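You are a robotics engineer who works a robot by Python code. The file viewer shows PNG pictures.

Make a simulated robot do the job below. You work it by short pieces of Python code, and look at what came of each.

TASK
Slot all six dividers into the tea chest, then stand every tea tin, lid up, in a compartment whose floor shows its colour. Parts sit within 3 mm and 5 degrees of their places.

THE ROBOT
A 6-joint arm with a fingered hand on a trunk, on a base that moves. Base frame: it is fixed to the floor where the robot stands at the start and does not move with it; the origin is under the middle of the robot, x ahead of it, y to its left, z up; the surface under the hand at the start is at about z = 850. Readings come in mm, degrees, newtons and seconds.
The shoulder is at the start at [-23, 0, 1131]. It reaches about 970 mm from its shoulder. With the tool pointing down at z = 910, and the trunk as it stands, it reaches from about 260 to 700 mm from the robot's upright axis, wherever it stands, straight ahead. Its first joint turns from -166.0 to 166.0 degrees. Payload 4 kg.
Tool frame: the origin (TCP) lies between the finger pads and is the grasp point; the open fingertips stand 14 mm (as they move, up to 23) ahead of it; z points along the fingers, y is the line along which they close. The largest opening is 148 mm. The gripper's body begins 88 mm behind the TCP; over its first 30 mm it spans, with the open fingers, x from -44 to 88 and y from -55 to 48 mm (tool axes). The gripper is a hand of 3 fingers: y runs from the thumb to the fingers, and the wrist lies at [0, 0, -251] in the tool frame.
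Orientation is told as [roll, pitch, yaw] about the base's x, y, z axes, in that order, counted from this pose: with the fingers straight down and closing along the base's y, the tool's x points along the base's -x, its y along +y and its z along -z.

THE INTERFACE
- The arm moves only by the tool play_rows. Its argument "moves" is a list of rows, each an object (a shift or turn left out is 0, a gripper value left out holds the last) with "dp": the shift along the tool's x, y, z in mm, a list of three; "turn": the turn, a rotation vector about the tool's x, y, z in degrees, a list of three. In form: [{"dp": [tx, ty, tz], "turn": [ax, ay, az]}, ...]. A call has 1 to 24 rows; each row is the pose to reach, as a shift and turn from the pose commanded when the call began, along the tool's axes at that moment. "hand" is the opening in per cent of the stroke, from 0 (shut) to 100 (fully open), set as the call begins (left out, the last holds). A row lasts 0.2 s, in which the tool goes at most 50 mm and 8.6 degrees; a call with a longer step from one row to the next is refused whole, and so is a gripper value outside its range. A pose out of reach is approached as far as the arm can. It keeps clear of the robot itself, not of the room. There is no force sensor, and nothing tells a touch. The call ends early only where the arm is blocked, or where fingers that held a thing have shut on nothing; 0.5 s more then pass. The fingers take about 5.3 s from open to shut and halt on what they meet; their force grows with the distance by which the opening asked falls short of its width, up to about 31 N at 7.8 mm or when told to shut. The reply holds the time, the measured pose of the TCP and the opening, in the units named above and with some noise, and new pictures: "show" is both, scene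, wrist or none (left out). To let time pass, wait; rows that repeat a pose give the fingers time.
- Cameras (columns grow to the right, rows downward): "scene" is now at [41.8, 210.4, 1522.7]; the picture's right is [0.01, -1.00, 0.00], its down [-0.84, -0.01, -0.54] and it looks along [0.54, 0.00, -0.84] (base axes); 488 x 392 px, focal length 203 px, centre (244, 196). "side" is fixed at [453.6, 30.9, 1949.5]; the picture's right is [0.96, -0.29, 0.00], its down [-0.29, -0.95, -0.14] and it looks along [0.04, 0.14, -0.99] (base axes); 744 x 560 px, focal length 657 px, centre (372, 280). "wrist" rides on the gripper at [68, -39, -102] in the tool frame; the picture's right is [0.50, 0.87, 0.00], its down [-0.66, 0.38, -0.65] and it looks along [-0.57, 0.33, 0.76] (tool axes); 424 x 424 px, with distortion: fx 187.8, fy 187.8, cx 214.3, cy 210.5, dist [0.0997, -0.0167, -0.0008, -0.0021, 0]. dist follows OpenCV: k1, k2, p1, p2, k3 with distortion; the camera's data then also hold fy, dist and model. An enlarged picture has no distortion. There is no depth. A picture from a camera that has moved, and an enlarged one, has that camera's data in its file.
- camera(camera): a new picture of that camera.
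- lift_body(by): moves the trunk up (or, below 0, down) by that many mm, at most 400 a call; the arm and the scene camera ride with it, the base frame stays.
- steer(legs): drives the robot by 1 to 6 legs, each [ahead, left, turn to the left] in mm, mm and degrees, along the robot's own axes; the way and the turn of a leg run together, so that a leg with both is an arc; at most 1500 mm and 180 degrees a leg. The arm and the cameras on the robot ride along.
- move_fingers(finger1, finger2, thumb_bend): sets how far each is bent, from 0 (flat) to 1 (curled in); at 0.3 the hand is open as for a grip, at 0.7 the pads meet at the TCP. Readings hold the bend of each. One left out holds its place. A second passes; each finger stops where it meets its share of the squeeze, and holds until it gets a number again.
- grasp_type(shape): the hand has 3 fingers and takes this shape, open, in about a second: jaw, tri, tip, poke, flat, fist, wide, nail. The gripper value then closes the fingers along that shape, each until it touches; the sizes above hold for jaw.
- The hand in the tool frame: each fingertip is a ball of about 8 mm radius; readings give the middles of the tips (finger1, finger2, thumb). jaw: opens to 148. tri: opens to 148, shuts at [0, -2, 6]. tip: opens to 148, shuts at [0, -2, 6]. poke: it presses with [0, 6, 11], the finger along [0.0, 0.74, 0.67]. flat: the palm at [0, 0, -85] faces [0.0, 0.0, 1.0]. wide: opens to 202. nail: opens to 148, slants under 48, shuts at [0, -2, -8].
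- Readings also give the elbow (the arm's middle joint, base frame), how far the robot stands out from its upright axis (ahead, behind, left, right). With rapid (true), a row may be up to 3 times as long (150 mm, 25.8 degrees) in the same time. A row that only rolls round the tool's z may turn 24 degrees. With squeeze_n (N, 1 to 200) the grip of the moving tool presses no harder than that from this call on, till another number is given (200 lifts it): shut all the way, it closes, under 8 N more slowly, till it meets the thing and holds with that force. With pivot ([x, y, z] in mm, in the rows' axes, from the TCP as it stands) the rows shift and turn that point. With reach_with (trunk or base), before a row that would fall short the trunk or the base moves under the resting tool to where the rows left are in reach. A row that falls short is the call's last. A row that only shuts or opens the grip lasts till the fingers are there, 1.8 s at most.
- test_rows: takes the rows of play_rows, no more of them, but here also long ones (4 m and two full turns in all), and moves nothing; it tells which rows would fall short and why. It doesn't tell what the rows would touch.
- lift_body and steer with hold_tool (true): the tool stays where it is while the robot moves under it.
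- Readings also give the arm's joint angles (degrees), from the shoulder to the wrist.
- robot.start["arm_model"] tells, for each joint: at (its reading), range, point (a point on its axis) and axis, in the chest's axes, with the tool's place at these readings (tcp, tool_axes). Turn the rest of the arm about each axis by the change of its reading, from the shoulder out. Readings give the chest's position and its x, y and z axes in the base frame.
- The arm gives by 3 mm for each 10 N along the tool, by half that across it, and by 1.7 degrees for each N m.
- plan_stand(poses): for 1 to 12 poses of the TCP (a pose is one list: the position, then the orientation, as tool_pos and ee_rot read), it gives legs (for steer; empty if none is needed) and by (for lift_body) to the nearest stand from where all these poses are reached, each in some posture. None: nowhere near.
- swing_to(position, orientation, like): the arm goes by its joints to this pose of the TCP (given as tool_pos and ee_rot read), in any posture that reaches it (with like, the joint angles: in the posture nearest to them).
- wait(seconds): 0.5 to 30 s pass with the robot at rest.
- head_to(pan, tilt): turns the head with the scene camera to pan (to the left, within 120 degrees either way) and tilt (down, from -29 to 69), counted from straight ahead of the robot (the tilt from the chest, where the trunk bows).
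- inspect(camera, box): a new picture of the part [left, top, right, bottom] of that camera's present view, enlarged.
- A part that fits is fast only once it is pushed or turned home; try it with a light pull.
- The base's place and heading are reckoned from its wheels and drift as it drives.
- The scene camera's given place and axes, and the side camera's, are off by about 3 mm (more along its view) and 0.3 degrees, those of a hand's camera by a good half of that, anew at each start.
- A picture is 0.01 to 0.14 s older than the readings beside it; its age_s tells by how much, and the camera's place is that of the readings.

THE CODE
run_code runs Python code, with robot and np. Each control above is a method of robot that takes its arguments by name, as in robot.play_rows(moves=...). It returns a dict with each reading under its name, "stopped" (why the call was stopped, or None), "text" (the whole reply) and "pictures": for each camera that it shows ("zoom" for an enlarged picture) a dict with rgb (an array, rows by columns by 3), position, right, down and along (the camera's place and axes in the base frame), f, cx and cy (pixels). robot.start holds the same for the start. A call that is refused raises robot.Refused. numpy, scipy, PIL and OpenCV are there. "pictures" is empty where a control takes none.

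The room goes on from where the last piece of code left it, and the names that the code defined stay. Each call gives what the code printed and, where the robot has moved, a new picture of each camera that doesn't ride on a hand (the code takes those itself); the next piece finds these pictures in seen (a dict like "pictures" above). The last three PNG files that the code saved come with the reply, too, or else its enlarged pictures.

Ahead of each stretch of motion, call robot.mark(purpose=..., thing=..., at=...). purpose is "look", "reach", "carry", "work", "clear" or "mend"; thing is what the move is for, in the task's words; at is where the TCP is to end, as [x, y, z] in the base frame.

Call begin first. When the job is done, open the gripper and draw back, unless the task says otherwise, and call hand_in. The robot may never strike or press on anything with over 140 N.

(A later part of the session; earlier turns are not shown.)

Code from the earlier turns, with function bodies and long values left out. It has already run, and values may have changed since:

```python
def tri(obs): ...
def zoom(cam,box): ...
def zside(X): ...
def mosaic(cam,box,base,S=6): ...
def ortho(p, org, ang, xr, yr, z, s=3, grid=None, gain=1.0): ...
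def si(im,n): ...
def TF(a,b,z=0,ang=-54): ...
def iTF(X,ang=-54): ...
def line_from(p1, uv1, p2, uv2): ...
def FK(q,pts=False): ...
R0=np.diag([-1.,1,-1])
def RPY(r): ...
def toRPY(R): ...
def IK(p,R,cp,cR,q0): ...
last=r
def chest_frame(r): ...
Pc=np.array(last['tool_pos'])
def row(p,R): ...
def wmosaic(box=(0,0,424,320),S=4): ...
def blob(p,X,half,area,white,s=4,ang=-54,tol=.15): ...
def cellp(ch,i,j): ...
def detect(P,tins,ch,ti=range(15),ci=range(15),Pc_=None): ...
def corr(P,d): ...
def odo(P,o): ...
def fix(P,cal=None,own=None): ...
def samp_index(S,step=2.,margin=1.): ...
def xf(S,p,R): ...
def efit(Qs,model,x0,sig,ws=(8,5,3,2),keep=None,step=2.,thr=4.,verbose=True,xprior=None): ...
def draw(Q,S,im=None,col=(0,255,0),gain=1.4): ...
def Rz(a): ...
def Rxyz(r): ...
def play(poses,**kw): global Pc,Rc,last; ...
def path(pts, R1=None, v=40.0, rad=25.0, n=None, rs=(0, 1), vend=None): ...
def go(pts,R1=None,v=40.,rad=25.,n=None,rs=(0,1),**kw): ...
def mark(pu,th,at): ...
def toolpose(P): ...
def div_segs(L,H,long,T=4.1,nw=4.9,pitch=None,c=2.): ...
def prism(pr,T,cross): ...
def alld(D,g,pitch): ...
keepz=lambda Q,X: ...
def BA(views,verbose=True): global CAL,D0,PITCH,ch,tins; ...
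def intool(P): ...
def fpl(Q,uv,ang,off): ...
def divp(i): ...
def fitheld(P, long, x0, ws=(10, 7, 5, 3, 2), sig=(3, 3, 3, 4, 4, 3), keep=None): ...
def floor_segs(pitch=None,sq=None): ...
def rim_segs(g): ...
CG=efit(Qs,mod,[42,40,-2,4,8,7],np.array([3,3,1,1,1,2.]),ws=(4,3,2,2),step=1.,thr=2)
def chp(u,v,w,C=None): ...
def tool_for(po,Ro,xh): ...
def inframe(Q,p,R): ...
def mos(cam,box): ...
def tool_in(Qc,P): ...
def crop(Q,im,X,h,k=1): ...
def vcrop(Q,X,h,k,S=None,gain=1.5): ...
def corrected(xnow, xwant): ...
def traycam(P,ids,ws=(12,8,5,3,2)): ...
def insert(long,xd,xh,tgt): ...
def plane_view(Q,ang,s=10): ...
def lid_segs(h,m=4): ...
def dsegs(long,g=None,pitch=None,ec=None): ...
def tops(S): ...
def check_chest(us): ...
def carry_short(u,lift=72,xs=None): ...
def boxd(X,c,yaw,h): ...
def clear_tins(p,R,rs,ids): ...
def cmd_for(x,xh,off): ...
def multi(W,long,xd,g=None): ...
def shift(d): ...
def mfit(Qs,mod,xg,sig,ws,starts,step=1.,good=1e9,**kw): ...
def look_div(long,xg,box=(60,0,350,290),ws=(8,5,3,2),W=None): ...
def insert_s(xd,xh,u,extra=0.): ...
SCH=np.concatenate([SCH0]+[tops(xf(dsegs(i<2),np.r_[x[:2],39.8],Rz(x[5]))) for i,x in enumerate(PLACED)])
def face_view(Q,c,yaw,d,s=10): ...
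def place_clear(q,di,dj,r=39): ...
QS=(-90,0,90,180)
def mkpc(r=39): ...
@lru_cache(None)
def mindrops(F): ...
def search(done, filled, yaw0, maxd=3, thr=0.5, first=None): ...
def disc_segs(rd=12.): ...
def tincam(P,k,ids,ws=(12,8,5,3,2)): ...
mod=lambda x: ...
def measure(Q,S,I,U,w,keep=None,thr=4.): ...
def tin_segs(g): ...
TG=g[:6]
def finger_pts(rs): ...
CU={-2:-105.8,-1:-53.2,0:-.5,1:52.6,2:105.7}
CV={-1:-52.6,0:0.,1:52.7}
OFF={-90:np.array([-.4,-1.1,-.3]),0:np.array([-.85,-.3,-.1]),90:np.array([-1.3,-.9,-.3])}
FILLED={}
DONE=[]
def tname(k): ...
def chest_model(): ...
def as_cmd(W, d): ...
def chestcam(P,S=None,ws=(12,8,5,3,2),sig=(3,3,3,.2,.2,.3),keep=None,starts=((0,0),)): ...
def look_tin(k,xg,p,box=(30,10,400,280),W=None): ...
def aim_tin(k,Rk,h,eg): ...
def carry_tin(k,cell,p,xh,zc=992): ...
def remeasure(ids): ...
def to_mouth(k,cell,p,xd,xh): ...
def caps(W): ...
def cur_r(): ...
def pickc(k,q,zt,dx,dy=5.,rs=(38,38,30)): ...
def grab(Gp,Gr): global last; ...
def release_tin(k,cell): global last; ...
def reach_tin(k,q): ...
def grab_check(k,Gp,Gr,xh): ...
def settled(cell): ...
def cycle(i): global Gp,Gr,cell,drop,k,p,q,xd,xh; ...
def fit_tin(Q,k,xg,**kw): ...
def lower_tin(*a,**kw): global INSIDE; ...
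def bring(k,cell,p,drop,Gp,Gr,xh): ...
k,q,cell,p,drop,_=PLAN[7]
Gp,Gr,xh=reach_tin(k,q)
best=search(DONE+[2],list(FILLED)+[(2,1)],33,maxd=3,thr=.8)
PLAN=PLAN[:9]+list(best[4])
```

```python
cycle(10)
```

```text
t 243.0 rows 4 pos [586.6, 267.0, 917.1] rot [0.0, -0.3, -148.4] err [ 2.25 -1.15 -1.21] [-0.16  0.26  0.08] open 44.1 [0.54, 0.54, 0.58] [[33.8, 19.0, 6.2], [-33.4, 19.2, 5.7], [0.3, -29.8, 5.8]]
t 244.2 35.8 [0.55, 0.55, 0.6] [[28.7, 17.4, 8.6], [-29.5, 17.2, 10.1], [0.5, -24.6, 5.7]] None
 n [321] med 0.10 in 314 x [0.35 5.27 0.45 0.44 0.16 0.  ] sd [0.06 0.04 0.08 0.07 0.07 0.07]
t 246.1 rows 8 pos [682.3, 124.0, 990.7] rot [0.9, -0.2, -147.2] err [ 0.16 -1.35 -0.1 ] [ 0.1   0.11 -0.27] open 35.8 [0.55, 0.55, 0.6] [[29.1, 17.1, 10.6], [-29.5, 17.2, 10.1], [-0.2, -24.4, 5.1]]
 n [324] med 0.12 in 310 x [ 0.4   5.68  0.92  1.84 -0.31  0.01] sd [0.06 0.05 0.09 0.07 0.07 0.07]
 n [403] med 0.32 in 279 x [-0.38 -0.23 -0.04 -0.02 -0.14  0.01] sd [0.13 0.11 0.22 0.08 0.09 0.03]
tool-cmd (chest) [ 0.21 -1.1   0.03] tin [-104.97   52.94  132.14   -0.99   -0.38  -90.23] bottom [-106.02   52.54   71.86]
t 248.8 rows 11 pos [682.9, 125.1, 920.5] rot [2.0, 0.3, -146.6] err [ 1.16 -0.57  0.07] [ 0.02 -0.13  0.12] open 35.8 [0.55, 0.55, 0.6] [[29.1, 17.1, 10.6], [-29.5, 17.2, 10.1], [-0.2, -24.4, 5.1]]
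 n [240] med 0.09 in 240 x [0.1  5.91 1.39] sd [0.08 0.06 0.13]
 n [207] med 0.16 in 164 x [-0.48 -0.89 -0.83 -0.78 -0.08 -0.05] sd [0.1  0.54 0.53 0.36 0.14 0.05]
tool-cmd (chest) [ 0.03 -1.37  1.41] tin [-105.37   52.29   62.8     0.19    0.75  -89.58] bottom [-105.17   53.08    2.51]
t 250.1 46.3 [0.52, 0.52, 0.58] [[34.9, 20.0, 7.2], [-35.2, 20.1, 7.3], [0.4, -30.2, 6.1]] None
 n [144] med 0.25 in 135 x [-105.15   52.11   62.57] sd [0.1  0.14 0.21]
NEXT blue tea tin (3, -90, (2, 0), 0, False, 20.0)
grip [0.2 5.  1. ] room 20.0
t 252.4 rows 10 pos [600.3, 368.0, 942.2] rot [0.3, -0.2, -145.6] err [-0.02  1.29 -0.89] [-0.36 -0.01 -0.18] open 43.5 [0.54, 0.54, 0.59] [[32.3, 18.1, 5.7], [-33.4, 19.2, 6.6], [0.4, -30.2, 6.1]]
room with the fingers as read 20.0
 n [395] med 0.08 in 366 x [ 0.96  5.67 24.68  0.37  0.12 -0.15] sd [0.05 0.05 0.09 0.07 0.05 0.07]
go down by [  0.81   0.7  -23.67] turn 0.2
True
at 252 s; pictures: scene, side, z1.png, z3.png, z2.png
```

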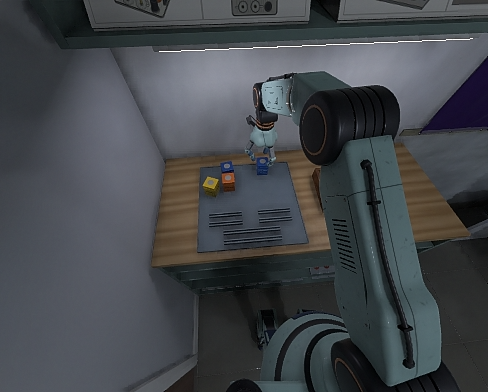

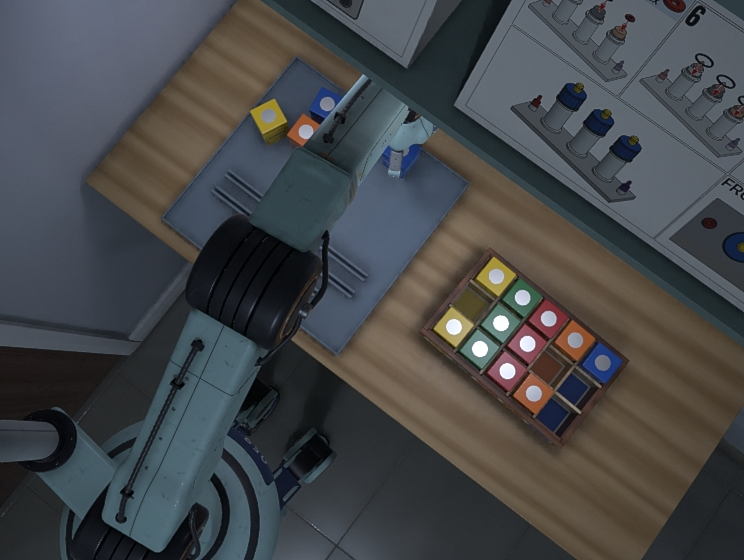

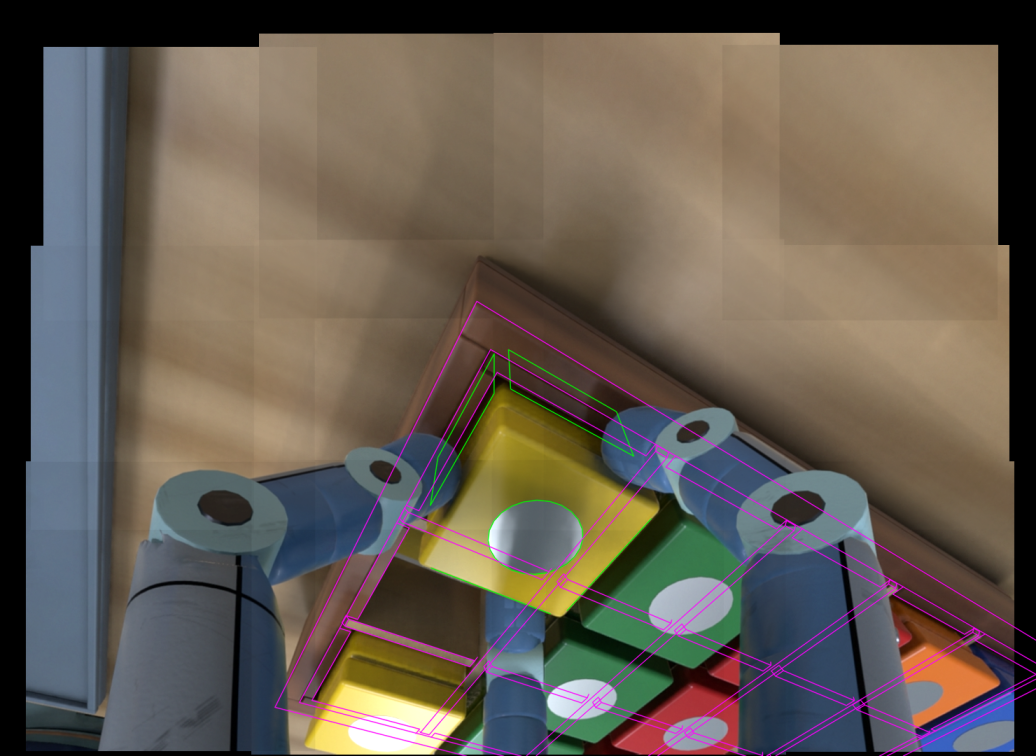

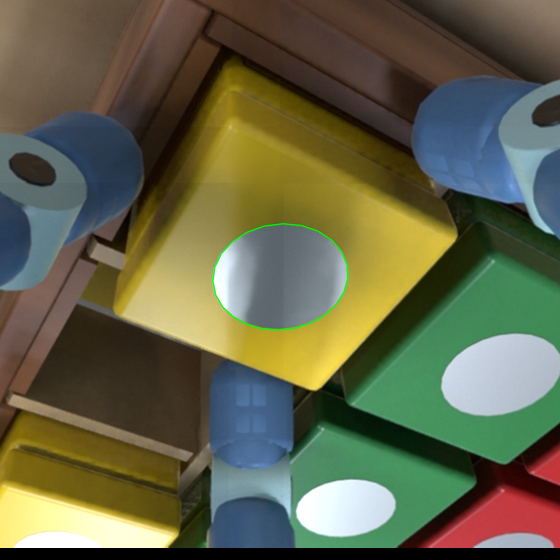

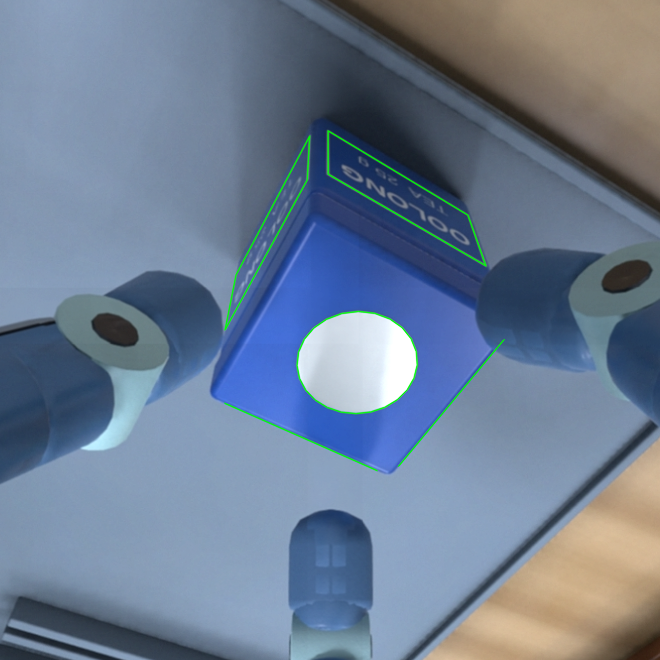

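```python
SCH1=SCH.copy();RIM=rim_segs(CG)
def update_marks():
    global SCH,LIDS
    Qm,xm=chestcam(mos('side',[415,240,640,450]),S=RIM,ws=(3,2),sig=(1,1,.01,.001,.001,.3));D=disc_segs(TG[0]);LIDS={}
    for c in FILLED:
        x=efit([Qm],lambda y:xf(disc_segs(y[2]),np.r_[y[:2],62.],np.eye(3)),[CU[c[0]],CV[c[1]],12.1],np.array([5,5,.5]),ws=(10,5,3,2),step=.7,thr=8,verbose=False);LIDS[c]=np.r_[x[:2],62.]
    print({c:tuple(float(v) for v in np.round(l[:2]-[CU[c[0]],CV[c[1]]],1)) for c,l in LIDS.items()})
    SCH=np.concatenate([SCH1]+[xf(D,l,np.eye(3)) for l in LIDS.values()])
    assert np.linalg.norm(xm[:2])<1
update_marks()
cycle(11)
```

```text
n [1149] med 0.24 in 938 x [-0.05  0.04  0.    0.   -0.   -0.  ] sd [0.02 0.01 0.02 0.   0.   0.01]
{(-1, 1): (0.7, 0.1), (-1, 0): (-0.3, -0.4), (-1, -1): (-0.3, -0.2), (0, -1): (0.7, 0.6), (0, 1): (-0.3, 0.4), (0, 0): (-1.4, 1.1), (1, -1): (-0.1, -0.0), (1, 1): (-1.2, 0.6), (2, 1): (-0.4, 0.3), (-2, -1): (-0.3, 0.4), (-2, 1): (0.7, 0.1)}
t 253.5 rows 4 pos [601.3, 365.6, 918.5] rot [0.2, -0.1, -145.6] err [-0.06 -0.86 -0.32] [-0.22 -0.03 -0.33] open 43.5 [0.54, 0.54, 0.59] [[32.3, 18.1, 5.7], [-33.4, 19.2, 6.6], [0.4, -30.2, 6.1]]
t 254.8 35.0 [0.55, 0.55, 0.61] [[29.9, 16.9, 10.0], [-29.0, 17.3, 10.3], [-0.1, -22.7, 4.7]] None
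 n [325] med 0.07 in 323 x [0.51 6.77 0.76 2.52 0.03 0.14] sd [0.05 0.04 0.07 0.06 0.06 0.07]
t 258.7 rows 18 pos [750.9, -90.0, 990.2] rot [3.0, -0.1, -57.1] err [ 0.28 -0.64 -0.73] [-0.12  0.07 -0.31] open 36.3 [0.55, 0.55, 0.61] [[29.9, 16.9, 10.0], [-29.0, 17.3, 10.3], [-0.2, -25.2, 6.3]]
 n [324] med 0.08 in 319 x [ 0.51  5.55  2.17 -2.08 -0.09  0.47] sd [0.05 0.04 0.08 0.07 0.06 0.07]
 n [847] med 0.26 in 706 x [ 0.84  0.22  0.68  0.02 -0.08  0.08] sd [0.03 0.05 0.07 0.04 0.04 0.02]
tool-cmd (chest) [-0.87 -1.3  -1.22] tin [105.06  -1.76 129.99   5.3   -0.13  -0.65] bottom [105.25   3.82  69.95]
t 260.0 rows 5 pos [753.7, -90.3, 969.2] rot [-2.0, 0.1, -56.4] err [ 0.96 -1.48  0.88] [ 0.05 -0.18 -0.24] open 36.3 [0.55, 0.55, 0.61] [[29.9, 16.9, 10.0], [-29.0, 17.3, 10.3], [-0.2, -25.2, 6.3]]
 n [296] med 0.07 in 288 x [ 0.49  5.53  2.25 -2.36 -0.06  0.45] sd [0.05 0.05 0.08 0.09 0.07 0.09]
 n [802] med 0.26 in 690 x [ 1.13 -0.67  0.04 -0.12 -0.02  0.14] sd [0.03 0.03 0.06 0.04 0.04 0.02]
tool-cmd (chest) [-1.3  -0.82 -0.48] tin [105.26   0.58 107.56   0.57   0.06   0.16] bottom [105.19   1.19  47.26]
t 262.1 rows 8 pos [752.1, -89.1, 922.7] rot [-2.7, 0.2, -56.3] err [-0.24 -0.1   0.23] [0.07 0.05 0.  ] open 36.3 [0.55, 0.55, 0.61] [[29.9, 16.9, 10.0], [-29.0, 17.3, 10.3], [-0.2, -25.2, 6.3]]
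 n [240] med 0.04 in 240 x [0.52 5.51 2.2 ] sd [0.08 0.05 0.12]
 n [556] med 0.22 in 454 x [ 0.83  0.25 -0.75 -0.   -0.12 -0.02] sd [0.03 0.03 0.06 0.03 0.03 0.02]
tool-cmd (chest) [-0.89 -1.21  0.13] tin [105.58  -0.28  62.29  -0.24   0.11   0.18] bottom [105.47  -0.54   1.99]
t 263.4 43.7 [0.54, 0.53, 0.59] [[32.0, 18.9, 5.7], [-33.6, 20.8, 6.9], [-0.3, -30.0, 6.0]] None
 n [144] med 0.04 in 144 x [105.25   0.35  61.8 ] sd [0.1  0.06 0.16]
NEXT orange tea tin (6, 0, (1, 0), 0, True, 8.8)
grip [0.2 5.  2.5] room 8.2
t 267.7 rows 20 pos [459.8, 434.6, 945.0] rot [-0.3, -0.1, -52.7] err [0.38 1.04 0.41] [-0.26  0.18 -0.23] open 43.4 [0.54, 0.54, 0.59] [[32.3, 19.3, 6.3], [-32.5, 19.4, 6.3], [-0.3, -30.0, 6.0]]
room with the fingers as read 8.2
 n [264] med 0.12 in 229 x [ 0.03  5.21 26.04 -0.16  0.22 -0.2 ] sd [0.06 0.05 0.13 0.11 0.05 0.11]
go down by [  0.27   0.12 -23.53] turn 0.2
True
at 268 s; pictures: scene, side, z1.png, z3.png, z2.png
```

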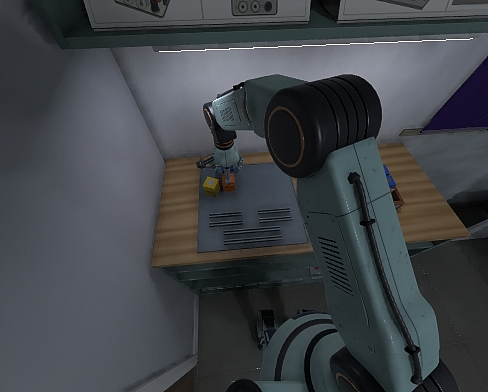

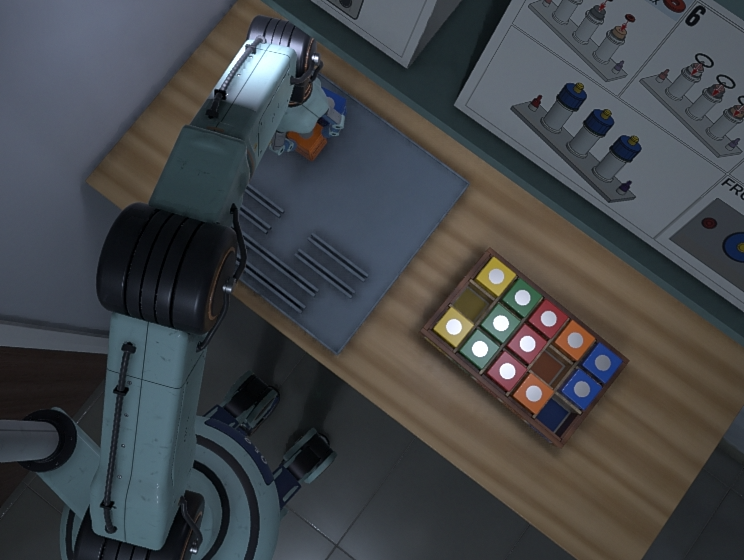

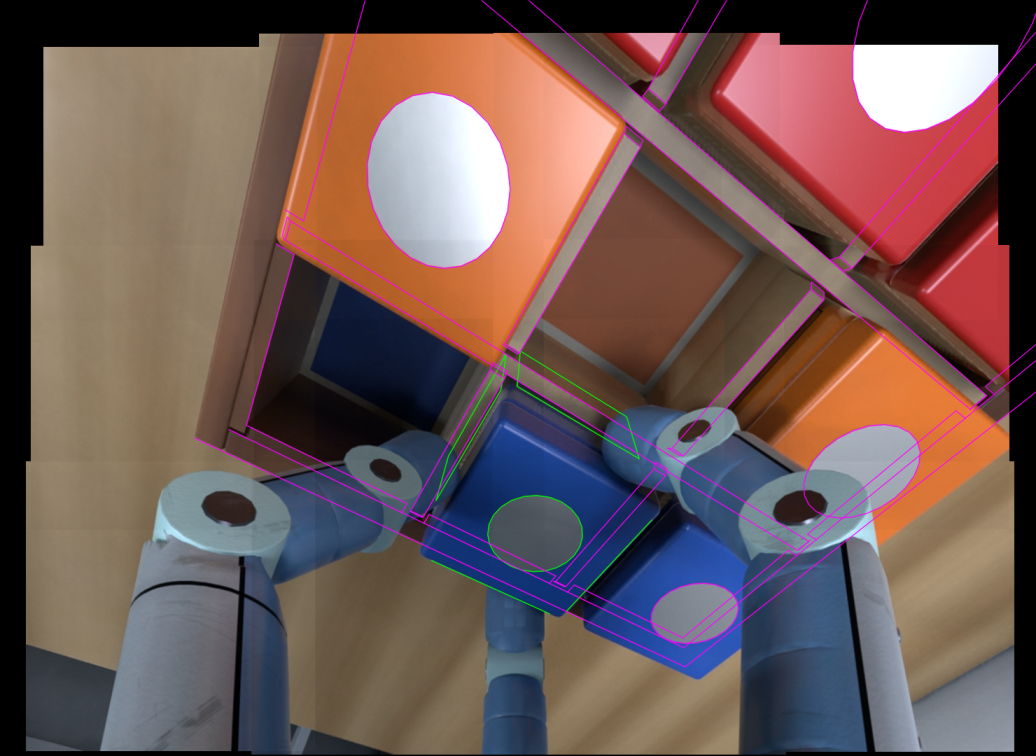

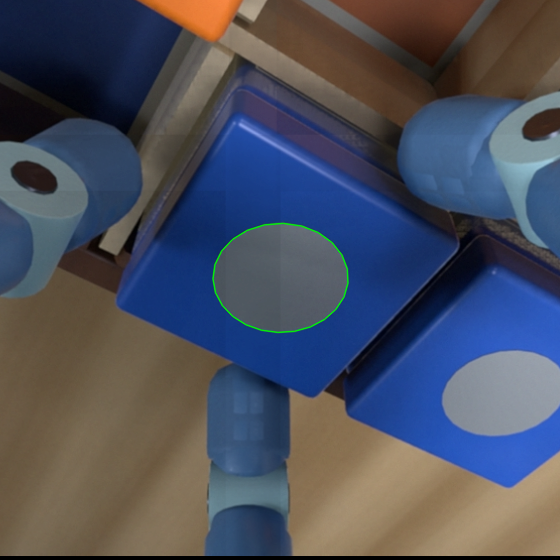

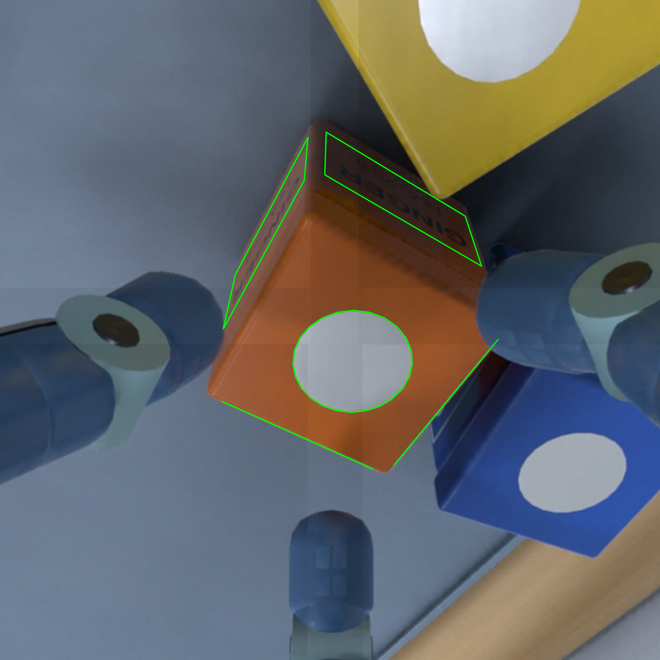

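```python
OFF[0]=np.array([-.7,-1.1,-.4])
def grab(Gp,Gr):
    global last
    go([Gp],Gr,v=10);r=robot.move_fingers(finger1=.66,finger2=.66,thumb_bend=.615);last=r
    print('t',r['t'],r['opening'],r['bend'],r['fingertips'],r['stopped'])
    f=r['fingertips'];assert 53<f[0][0]-f[1][0]<62.5,'grip?'
def carry_tin(k,cell,p,xh,zc=995):
    w=np.array([CU[cell[0]],CV[cell[1]],135.5,0,0,p]);p1,R1=cmd_for(w,xh,OFF[p])
    mark('carry',tname(k),p1-[0,0,w[2]-79])
    go([np.r_[Pc[:2],zc],p1],R1,v=44,rad=[12,10],rs=(85/(75+np.linalg.norm((p1-Pc)[:2])),.97))
    return look_tin(k,xh,p)
def bring(k,cell,p,drop,Gp,Gr,xh):
    h0=grab_check(k,Gp,Gr,xh);g=h0+[0,.5,.6,0,0,0];g[3]=2.
    xd,xh=carry_tin(k,cell,p,g,zc=995);bring.x=(xd,xh);assert look_tin.ok,'look'
    if abs(xh[1]-g[1])>1.5 or abs(xh[3:5]-g[3:5]).max()>1.8:
        h0=xh.copy();xd,xh=to_mouth(k,cell,p,xd,xh);bring.x=(xd,xh)
        assert look_tin.ok and abs(xh[1]-h0[1])<.5 and abs(xh[3]-h0[3])<.7,'creeping'
    tz=((np.array(last['fingertips'])-xh[:3])@(Rxyz(xh[3:])@R0))[:,2];ze=62.1+10.3-tz[:2].mean();print('release height',ze)
    xd,xh=lower_tin(k,cell,p,xd,xh,zend=ze);assert abs(xd[2]-ze)<1.7 and last['tool_pos'][2]-Pc[2]<2.5,'not down'
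    return xd,xh
update_marks()
cycle(12)
```

```text
n [1125] med 0.25 in 898 x [-0.04  0.03  0.    0.   -0.   -0.  ] sd [0.02 0.01 0.02 0.   0.   0.01]
{(-1, 1): (0.7, 0.1), (-1, 0): (-0.3, -0.4), (-1, -1): (-0.3, -0.2), (0, -1): (0.7, 0.6), (0, 1): (-0.3, 0.4), (0, 0): (-1.4, 1.1), (1, -1): (-0.1, -0.0), (1, 1): (-1.3, 0.6), (2, 1): (-0.4, 0.3), (-2, -1): (-0.3, 0.4), (-2, 1): (0.7, 0.1), (2, 0): (-0.6, 0.3)}
t 269.0 rows 4 pos [461.6, 432.4, 920.5] rot [-0.2, -0.1, -52.7] err [ 1.92 -1.01  0.04] [-0.2   0.1  -0.42] open 43.4 [0.54, 0.54, 0.59] [[32.3, 19.3, 6.3], [-32.5, 19.4, 6.3], [-0.3, -30.0, 6.0]]
t 270.2 35.1 [0.55, 0.55, 0.61] [[30.7, 17.7, 8.6], [-29.4, 16.6, 9.2], [-0.3, -22.9, 6.2]] None
 n [291] med 0.12 in 249 x [0.48 6.36 1.85 1.7  0.19 0.48] sd [0.07 0.05 0.11 0.07 0.08 0.08]
t 274.5 rows 20 pos [721.1, -47.3, 997.4] rot [2.2, -0.1, -56.8] err [-1.06 -2.16  1.44] [ 0.2  -0.11 -0.34] open 35.1 [0.55, 0.55, 0.61] [[29.6, 16.9, 10.7], [-28.6, 16.1, 10.1], [-0.3, -22.9, 6.2]]
 n [318] med 0.13 in 306 x [0.59 6.63 2.49 2.61 0.4  0.4 ] sd [0.06 0.05 0.09 0.07 0.07 0.08]
 n [615] med 0.16 in 553 x [-0.11  0.06 -0.63 -0.1  -0.05  0.06] sd [0.04 0.05 0.05 0.05 0.04 0.01]
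tool-cmd (chest) [-0.48 -1.46  0.17] tin [ 52.76  -0.58 136.04  -0.41   0.28  -0.24] bottom [52.46 -1.01 75.74]
release height 79.8480074427922
t 276.8 rows 9 pos [722.5, -45.8, 941.0] rot [2.1, -0.6, -56.3] err [ 0.06 -0.9   1.  ] [-0.26  0.14 -0.06] open 35.1 [0.55, 0.55, 0.61] [[29.6, 16.9, 10.7], [-28.6, 16.1, 10.1], [-0.3, -22.9, 6.2]]
 n [240] med 0.08 in 240 x [0.45 6.68 2.63] sd [0.08 0.06 0.13]
 n [468] med 0.19 in 439 x [ 0.1   0.17 -0.59 -0.19 -0.    0.  ] sd [0.03 0.03 0.03 0.03 0.03 0.01]
tool-cmd (chest) [-0.8  -1.54  0.16] tin [52.5  -0.24 79.94 -0.36 -0.26  0.25] bottom [52.77 -0.62 19.64]
t 278.1 44.1 [0.54, 0.52, 0.58] [[33.8, 18.8, 6.2], [-35.3, 19.0, 7.1], [-0.2, -29.8, 5.2]] None
 n [144] med 0.08 in 144 x [52.61 -1.38 62.27] sd [0.11 0.08 0.2 ]
NEXT blue tea tin (1, 0, (2, -1), 0, True, 20.0)
grip [0.2 5.  2.5] room 20.0
t 282.1 rows 18 pos [506.9, 469.6, 944.6] rot [-0.1, 0.0, -45.1] err [0.4  1.15 0.01] [-0.07  0.07 -0.18] open 43.9 [0.54, 0.54, 0.58] [[33.8, 18.8, 6.2], [-32.0, 19.0, 6.4], [-0.2, -29.8, 5.2]]
room with the fingers as read 20.0
 n [404] med 0.15 in 387 x [-0.72  5.69 26.52  0.03  0.11 -0.1 ] sd [0.06 0.05 0.12 0.08 0.08 0.07]
go down by [  0.76   0.79 -24.02] turn 0.1
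True
at 282 s; pictures: scene, side, z1.png, z3.png, z2.png
```

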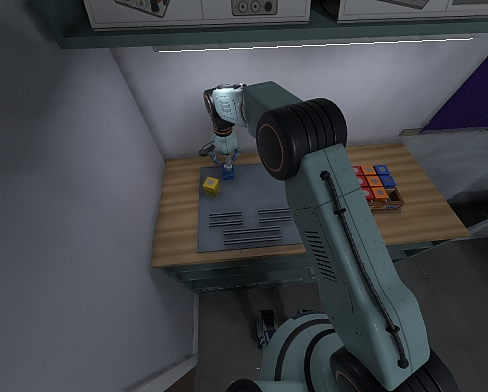

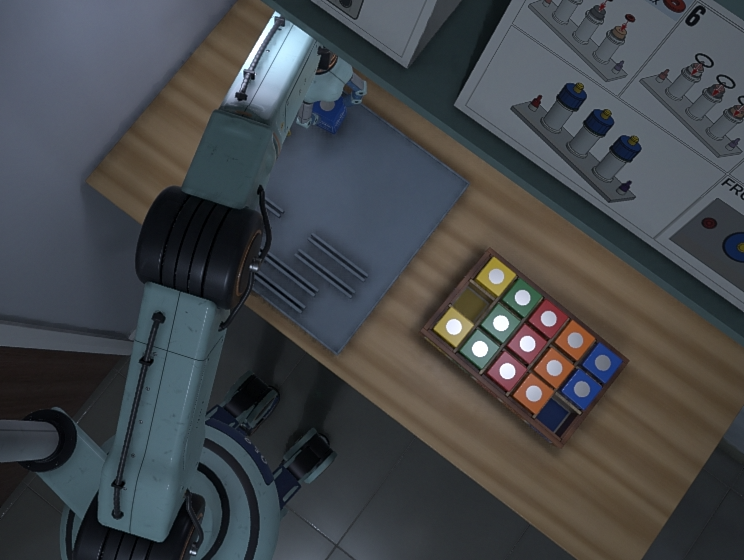

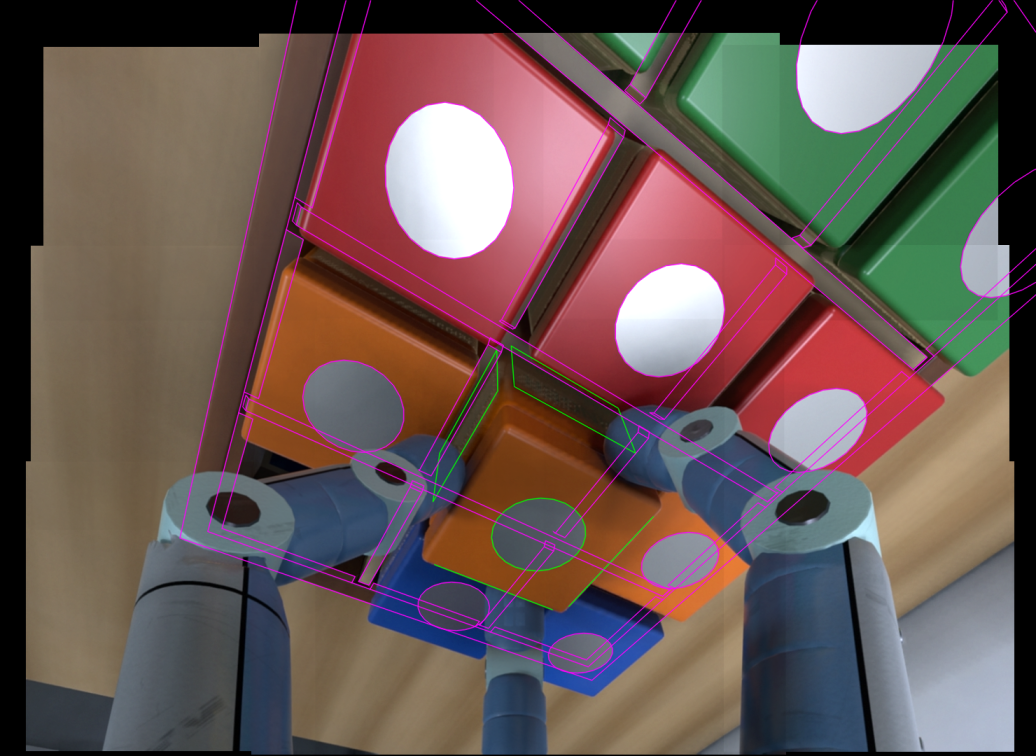

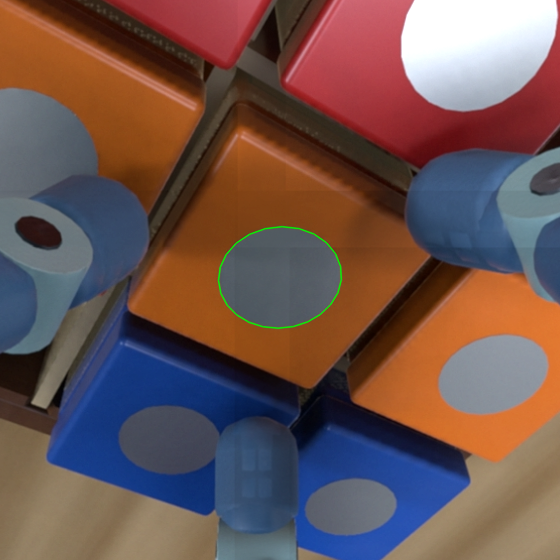

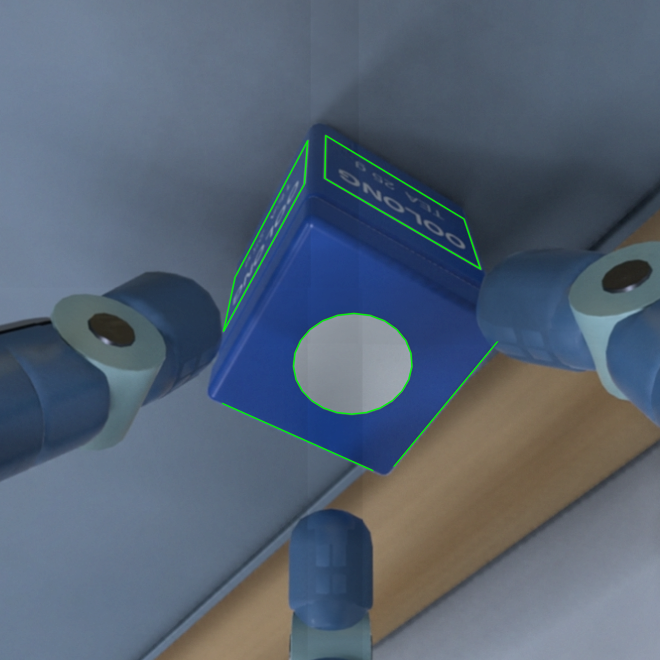

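```python
update_marks()
cycle(13)
```

```text
n [1124] med 0.25 in 891 x [-0.04  0.03  0.    0.   -0.   -0.  ] sd [0.02 0.01 0.02 0.   0.   0.01]
{(-1, 1): (0.7, 0.1), (-1, 0): (-0.3, -0.4), (-1, -1): (-0.3, -0.2), (0, -1): (0.7, 0.6), (0, 1): (-0.3, 0.4), (0, 0): (-1.5, 1.1), (1, -1): (-0.1, -0.0), (1, 1): (-1.3, 0.6), (2, 1): (-0.4, 0.3), (-2, -1): (-0.3, 0.4), (-2, 1): (0.7, 0.1), (2, 0): (-0.6, 0.3), (1, 0): (0.1, -1.5)}
t 283.4 rows 4 pos [509.1, 468.4, 920.6] rot [-0.1, 0.0, -45.1] err [1.51 0.1  0.63] [-0.07  0.07 -0.28] open 43.9 [0.54, 0.54, 0.58] [[33.8, 18.8, 6.2], [-32.0, 19.0, 6.4], [-0.2, -29.8, 5.2]]
t 284.5 35.2 [0.55, 0.55, 0.61] [[28.7, 16.0, 9.3], [-30.2, 16.7, 9.2], [-0.2, -23.8, 5.7]] None
 n [326] med 0.11 in 314 x [0.11 6.19 2.37 0.5  0.06 0.31] sd [0.06 0.05 0.09 0.07 0.07 0.07]
t 289.4 rows 22 pos [706.9, -118.9, 996.7] rot [1.7, -0.1, -56.6] err [-0.07 -0.97  0.21] [-0.19  0.23  0.03] open 36.9 [0.55, 0.55, 0.61] [[29.2, 17.0, 9.9], [-29.4, 15.7, 10.0], [0.7, -25.2, 5.9]]
 n [327] med 0.11 in 321 x [ 0.4   5.03  3.7  -2.33  0.27  1.1 ] sd [0.06 0.04 0.08 0.07 0.07 0.08]
 n [586] med 0.11 in 551 x [-0.25  0.1   0.32  0.02  0.07  0.04] sd [0.04 0.06 0.06 0.05 0.05 0.02]
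tool-cmd (chest) [-0.66 -1.22 -0.57] tin [105.46 -54.37 134.52   4.11   0.21  -0.72] bottom [105.3  -50.05  74.38]
t 290.7 rows 5 pos [709.2, -117.7, 969.0] rot [-2.1, -0.1, -56.2] err [ 0.34 -0.68 -0.24] [ 0.09  0.05 -0.31] open 36.9 [0.55, 0.55, 0.61] [[29.2, 17.0, 9.9], [-29.4, 15.7, 10.0], [0.7, -25.2, 5.9]]
 n [328] med 0.12 in 319 x [ 0.37  5.03  3.77 -2.41  0.29  1.1 ] sd [0.06 0.04 0.08 0.07 0.07 0.08]
 n [467] med 0.15 in 435 x [ 0.17 -0.13  0.14 -0.   -0.15 -0.02] sd [0.05 0.06 0.07 0.05 0.05 0.02]
tool-cmd (chest) [-0.55 -0.94 -0.83] tin [105.83 -52.26 106.6    0.24   0.22  -0.36] bottom [105.6  -52.01  46.3 ]
release height 79.05258430986916
t 292.2 rows 6 pos [708.6, -118.2, 942.1] rot [-2.3, -0.6, -55.7] err [-0.05 -1.1   0.58] [-0.15 -0.14 -0.14] open 36.9 [0.55, 0.55, 0.61] [[29.2, 17.0, 9.9], [-29.4, 15.7, 10.0], [0.7, -25.2, 5.9]]
 n [240] med 0.04 in 240 x [0.37 5.02 3.75] sd [0.08 0.05 0.12]
 n [421] med 0.15 in 376 x [-0.02  0.23 -0.33  0.07 -0.07  0.11] sd [0.05 0.05 0.06 0.04 0.05 0.02]
tool-cmd (chest) [-0.69 -1.42 -0.12] tin [105.64 -52.98  79.59   0.18  -0.27   0.14] bottom [105.92 -52.79  19.3 ]
t 293.5 44.7 [0.54, 0.52, 0.58] [[33.2, 19.7, 5.2], [-35.6, 20.4, 7.3], [0.2, -30.8, 5.4]] None
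 n [144] med 0.08 in 144 x [105.27 -52.5   61.57] sd [0.11 0.07 0.2 ]
NEXT yellow tea tin (5, 0, (-2, 0), 0, True, 20.0)
grip [0.2 5.  2.5] room 20.0
t 298.0 rows 21 pos [407.3, 479.6, 945.4] rot [-0.1, 0.0, -78.3] err [0.2  0.43 0.81] [-0.02  0.1  -0.17] open 44.3 [0.54, 0.54, 0.58] [[32.3, 19.4, 6.4], [-32.8, 19.4, 6.3], [0.2, -30.8, 5.4]]
room with the fingers as read 20.0
 n [331] med 0.11 in 318 x [ 0.33  4.73 26.74  0.08  0.06  0.31] sd [0.06 0.05 0.12 0.11 0.07 0.09]
go down by [ -0.24  -0.22 -24.24] turn -0.3
True
at 298 s; pictures: scene, side, z1.png, z3.png, z2.png
```

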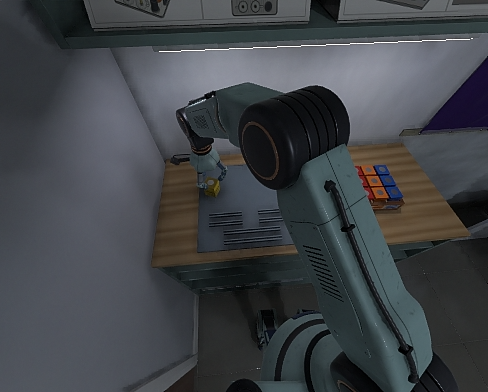

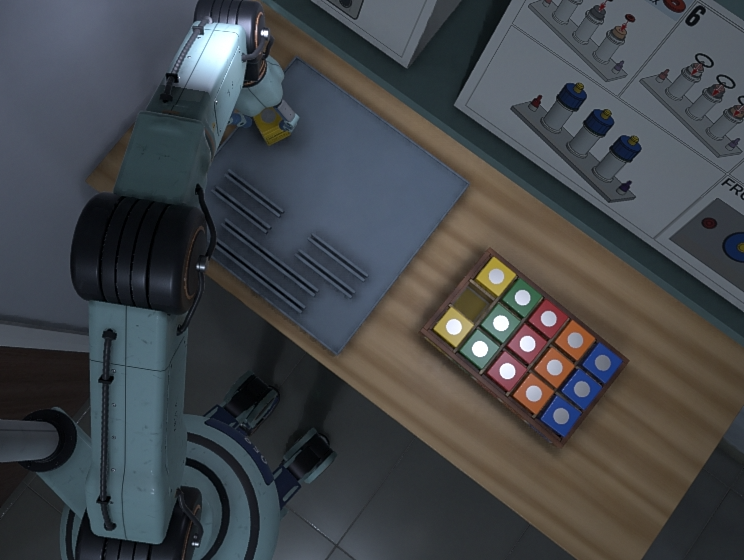

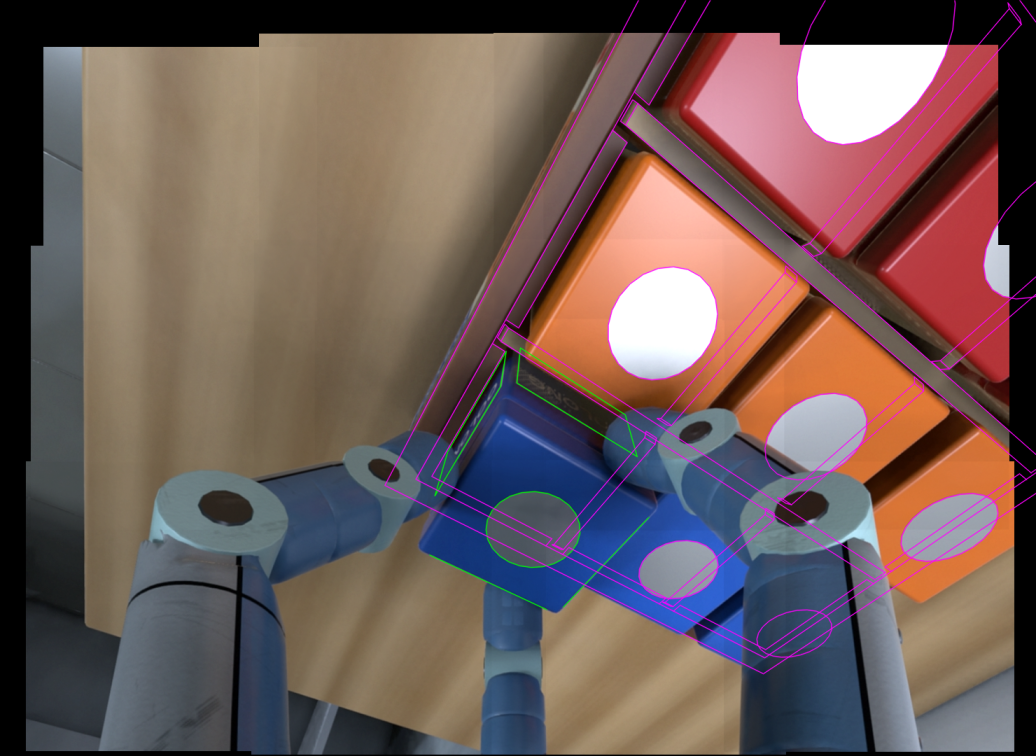

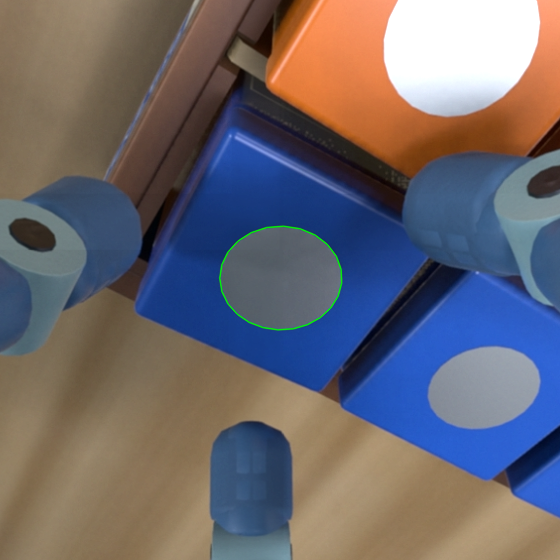

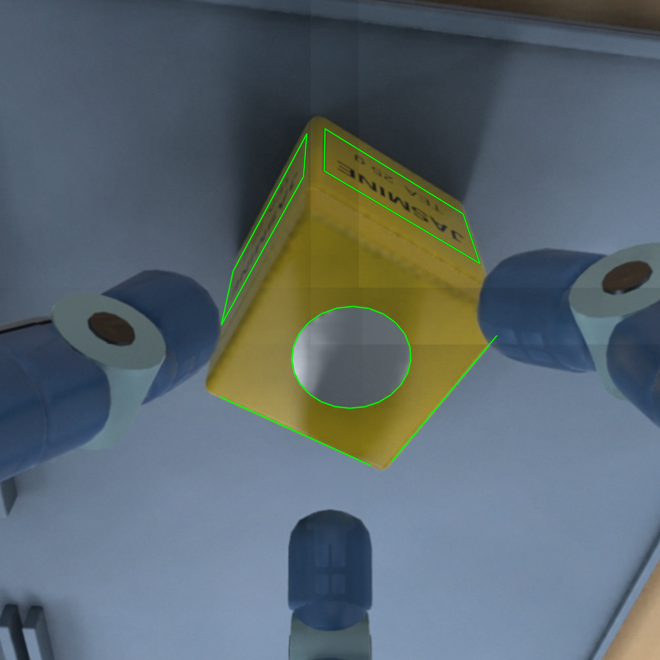

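```python
print(k,q,cell,p,drop,Gp,aim_tin.ok, Pc)
update_marks()
zoom('side',[410,235,640,455])
```

```text
5 0 (-2, 0) 0 True [406.78 479.23 920.35] True [407.1  479.17 944.59]
 n [1089] med 0.24 in 863 x [-0.04  0.04  0.    0.   -0.   -0.  ] sd [0.02 0.01 0.02 0.   0.   0.01]
{(-1, 1): (0.7, 0.1), (-1, 0): (-0.3, -0.4), (-1, -1): (-0.3, -0.2), (0, -1): (0.7, 0.6), (0, 1): (-0.3, 0.4), (0, 0): (-1.5, 1.1), (1, -1): (-0.1, -0.0), (1, 1): (-1.3, 0.6), (2, 1): (-0.4, 0.3), (-2, -1): (-0.3, 0.4), (-2, 1): (0.7, 0.1), (2, 0): (-0.6, 0.3), (1, 0): (0.0, -0.5), (2, -1): (-0.3, 0.1)}
at 298 s; pictures: 1364_zoom.png, 1365_zoom.png, 1366_zoom.png
```

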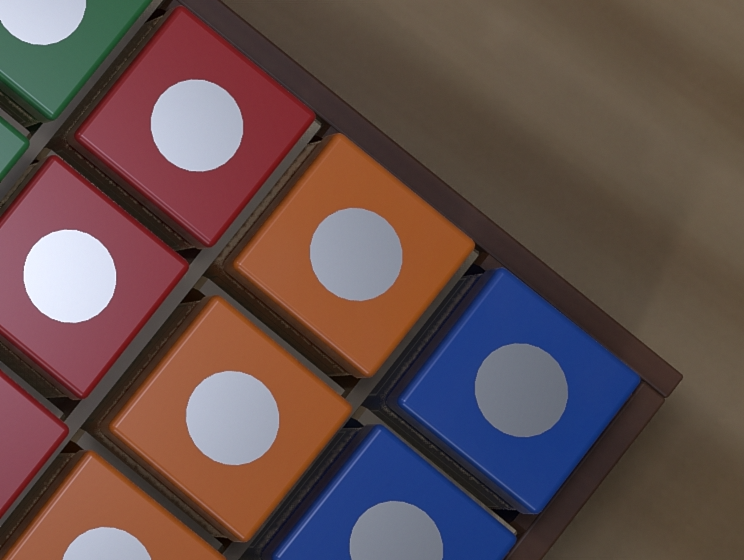

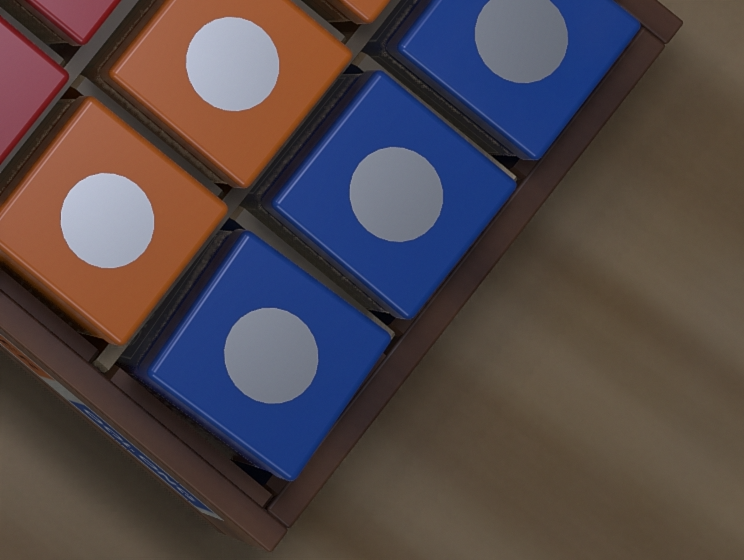

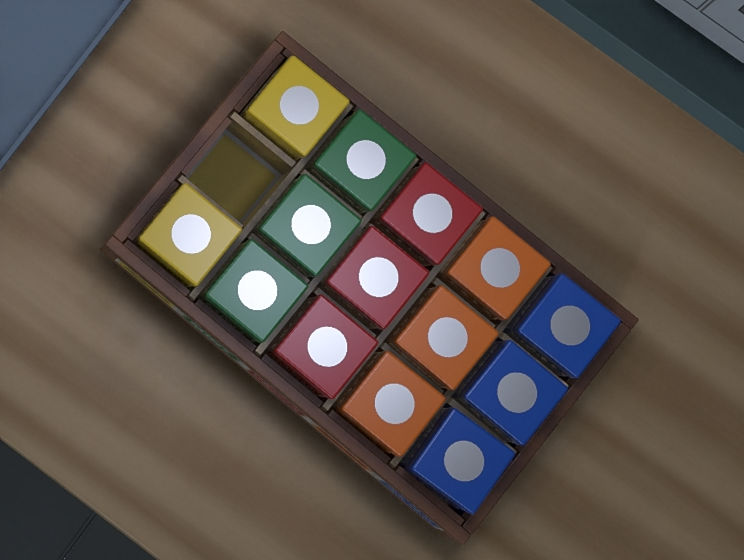

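```python
cycle(14)
print(Pc)
```

```text
t 299.1 rows 4 pos [408.1, 480.4, 921.3] rot [-0.1, 0.0, -78.3] err [1.32 1.17 1.55] [-0.02  0.1   0.14] open 44.3 [0.54, 0.54, 0.58] [[32.3, 19.4, 6.4], [-32.8, 19.4, 6.3], [0.2, -30.8, 5.4]]
t 300.2 35.7 [0.55, 0.55, 0.61] [[28.9, 17.1, 10.1], [-29.6, 17.1, 10.2], [-0.4, -24.0, 6.2]] None
 n [316] med 0.14 in 298 x [ 0.21  5.55  2.08  0.81 -0.01  0.39] sd [0.07 0.05 0.1  0.07 0.07 0.08]
t 304.1 rows 17 pos [636.0, 88.1, 997.9] rot [1.9, -0.2, -57.0] err [-0.24 -0.17  1.67] [-0.22 -0.03 -0.46] open 35.2 [0.55, 0.55, 0.61] [[28.9, 17.1, 10.1], [-28.8, 17.3, 10.2], [0.1, -23.9, 4.9]]
 n [319] med 0.16 in 314 x [ 0.39  6.07  2.15  2.25 -0.16  0.14] sd [0.07 0.05 0.09 0.07 0.07 0.08]
 n [724] med 0.20 in 643 x [-0.41  0.06 -0.    0.08  0.01  0.02] sd [0.05 0.06 0.06 0.06 0.03 0.02]
tool-cmd (chest) [-0.33 -0.93 -0.41] tin [-105.57    0.16  136.     -0.39   -0.28   -0.12] bottom [-105.28   -0.25   75.7 ]
release height 79.95357878503981
t 306.3 rows 9 pos [636.5, 87.4, 940.7] rot [2.5, 0.3, -56.4] err [ 0.36 -0.86  0.56] [ 0.13 -0.09  0.03] open 35.2 [0.55, 0.55, 0.61] [[28.9, 17.1, 10.1], [-28.8, 17.3, 10.2], [0.1, -23.9, 4.9]]
 n [240] med 0.09 in 240 x [0.16 6.26 2.65] sd [0.09 0.06 0.13]
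 n [442] med 0.16 in 417 x [-0.8   0.42 -0.27 -0.    0.    0.01] sd [0.04 0.06 0.05 0.05 0.03 0.02]
tool-cmd (chest) [ 0.1  -1.5  -0.13] tin [-105.02   -0.26   79.79    0.31    0.08    0.37] bottom [-105.1     0.07   19.49]
t 307.5 46.3 [0.52, 0.54, 0.58] [[34.9, 19.9, 7.7], [-33.4, 18.5, 6.7], [-0.5, -30.5, 6.2]] None
 n [144] med 0.08 in 144 x [-105.99   -0.61   61.9 ] sd [0.11 0.09 0.2 ]
[636.14  88.26 940.14]
at 307 s; pictures: scene, side, z2.png, z1.png, z3.png
```

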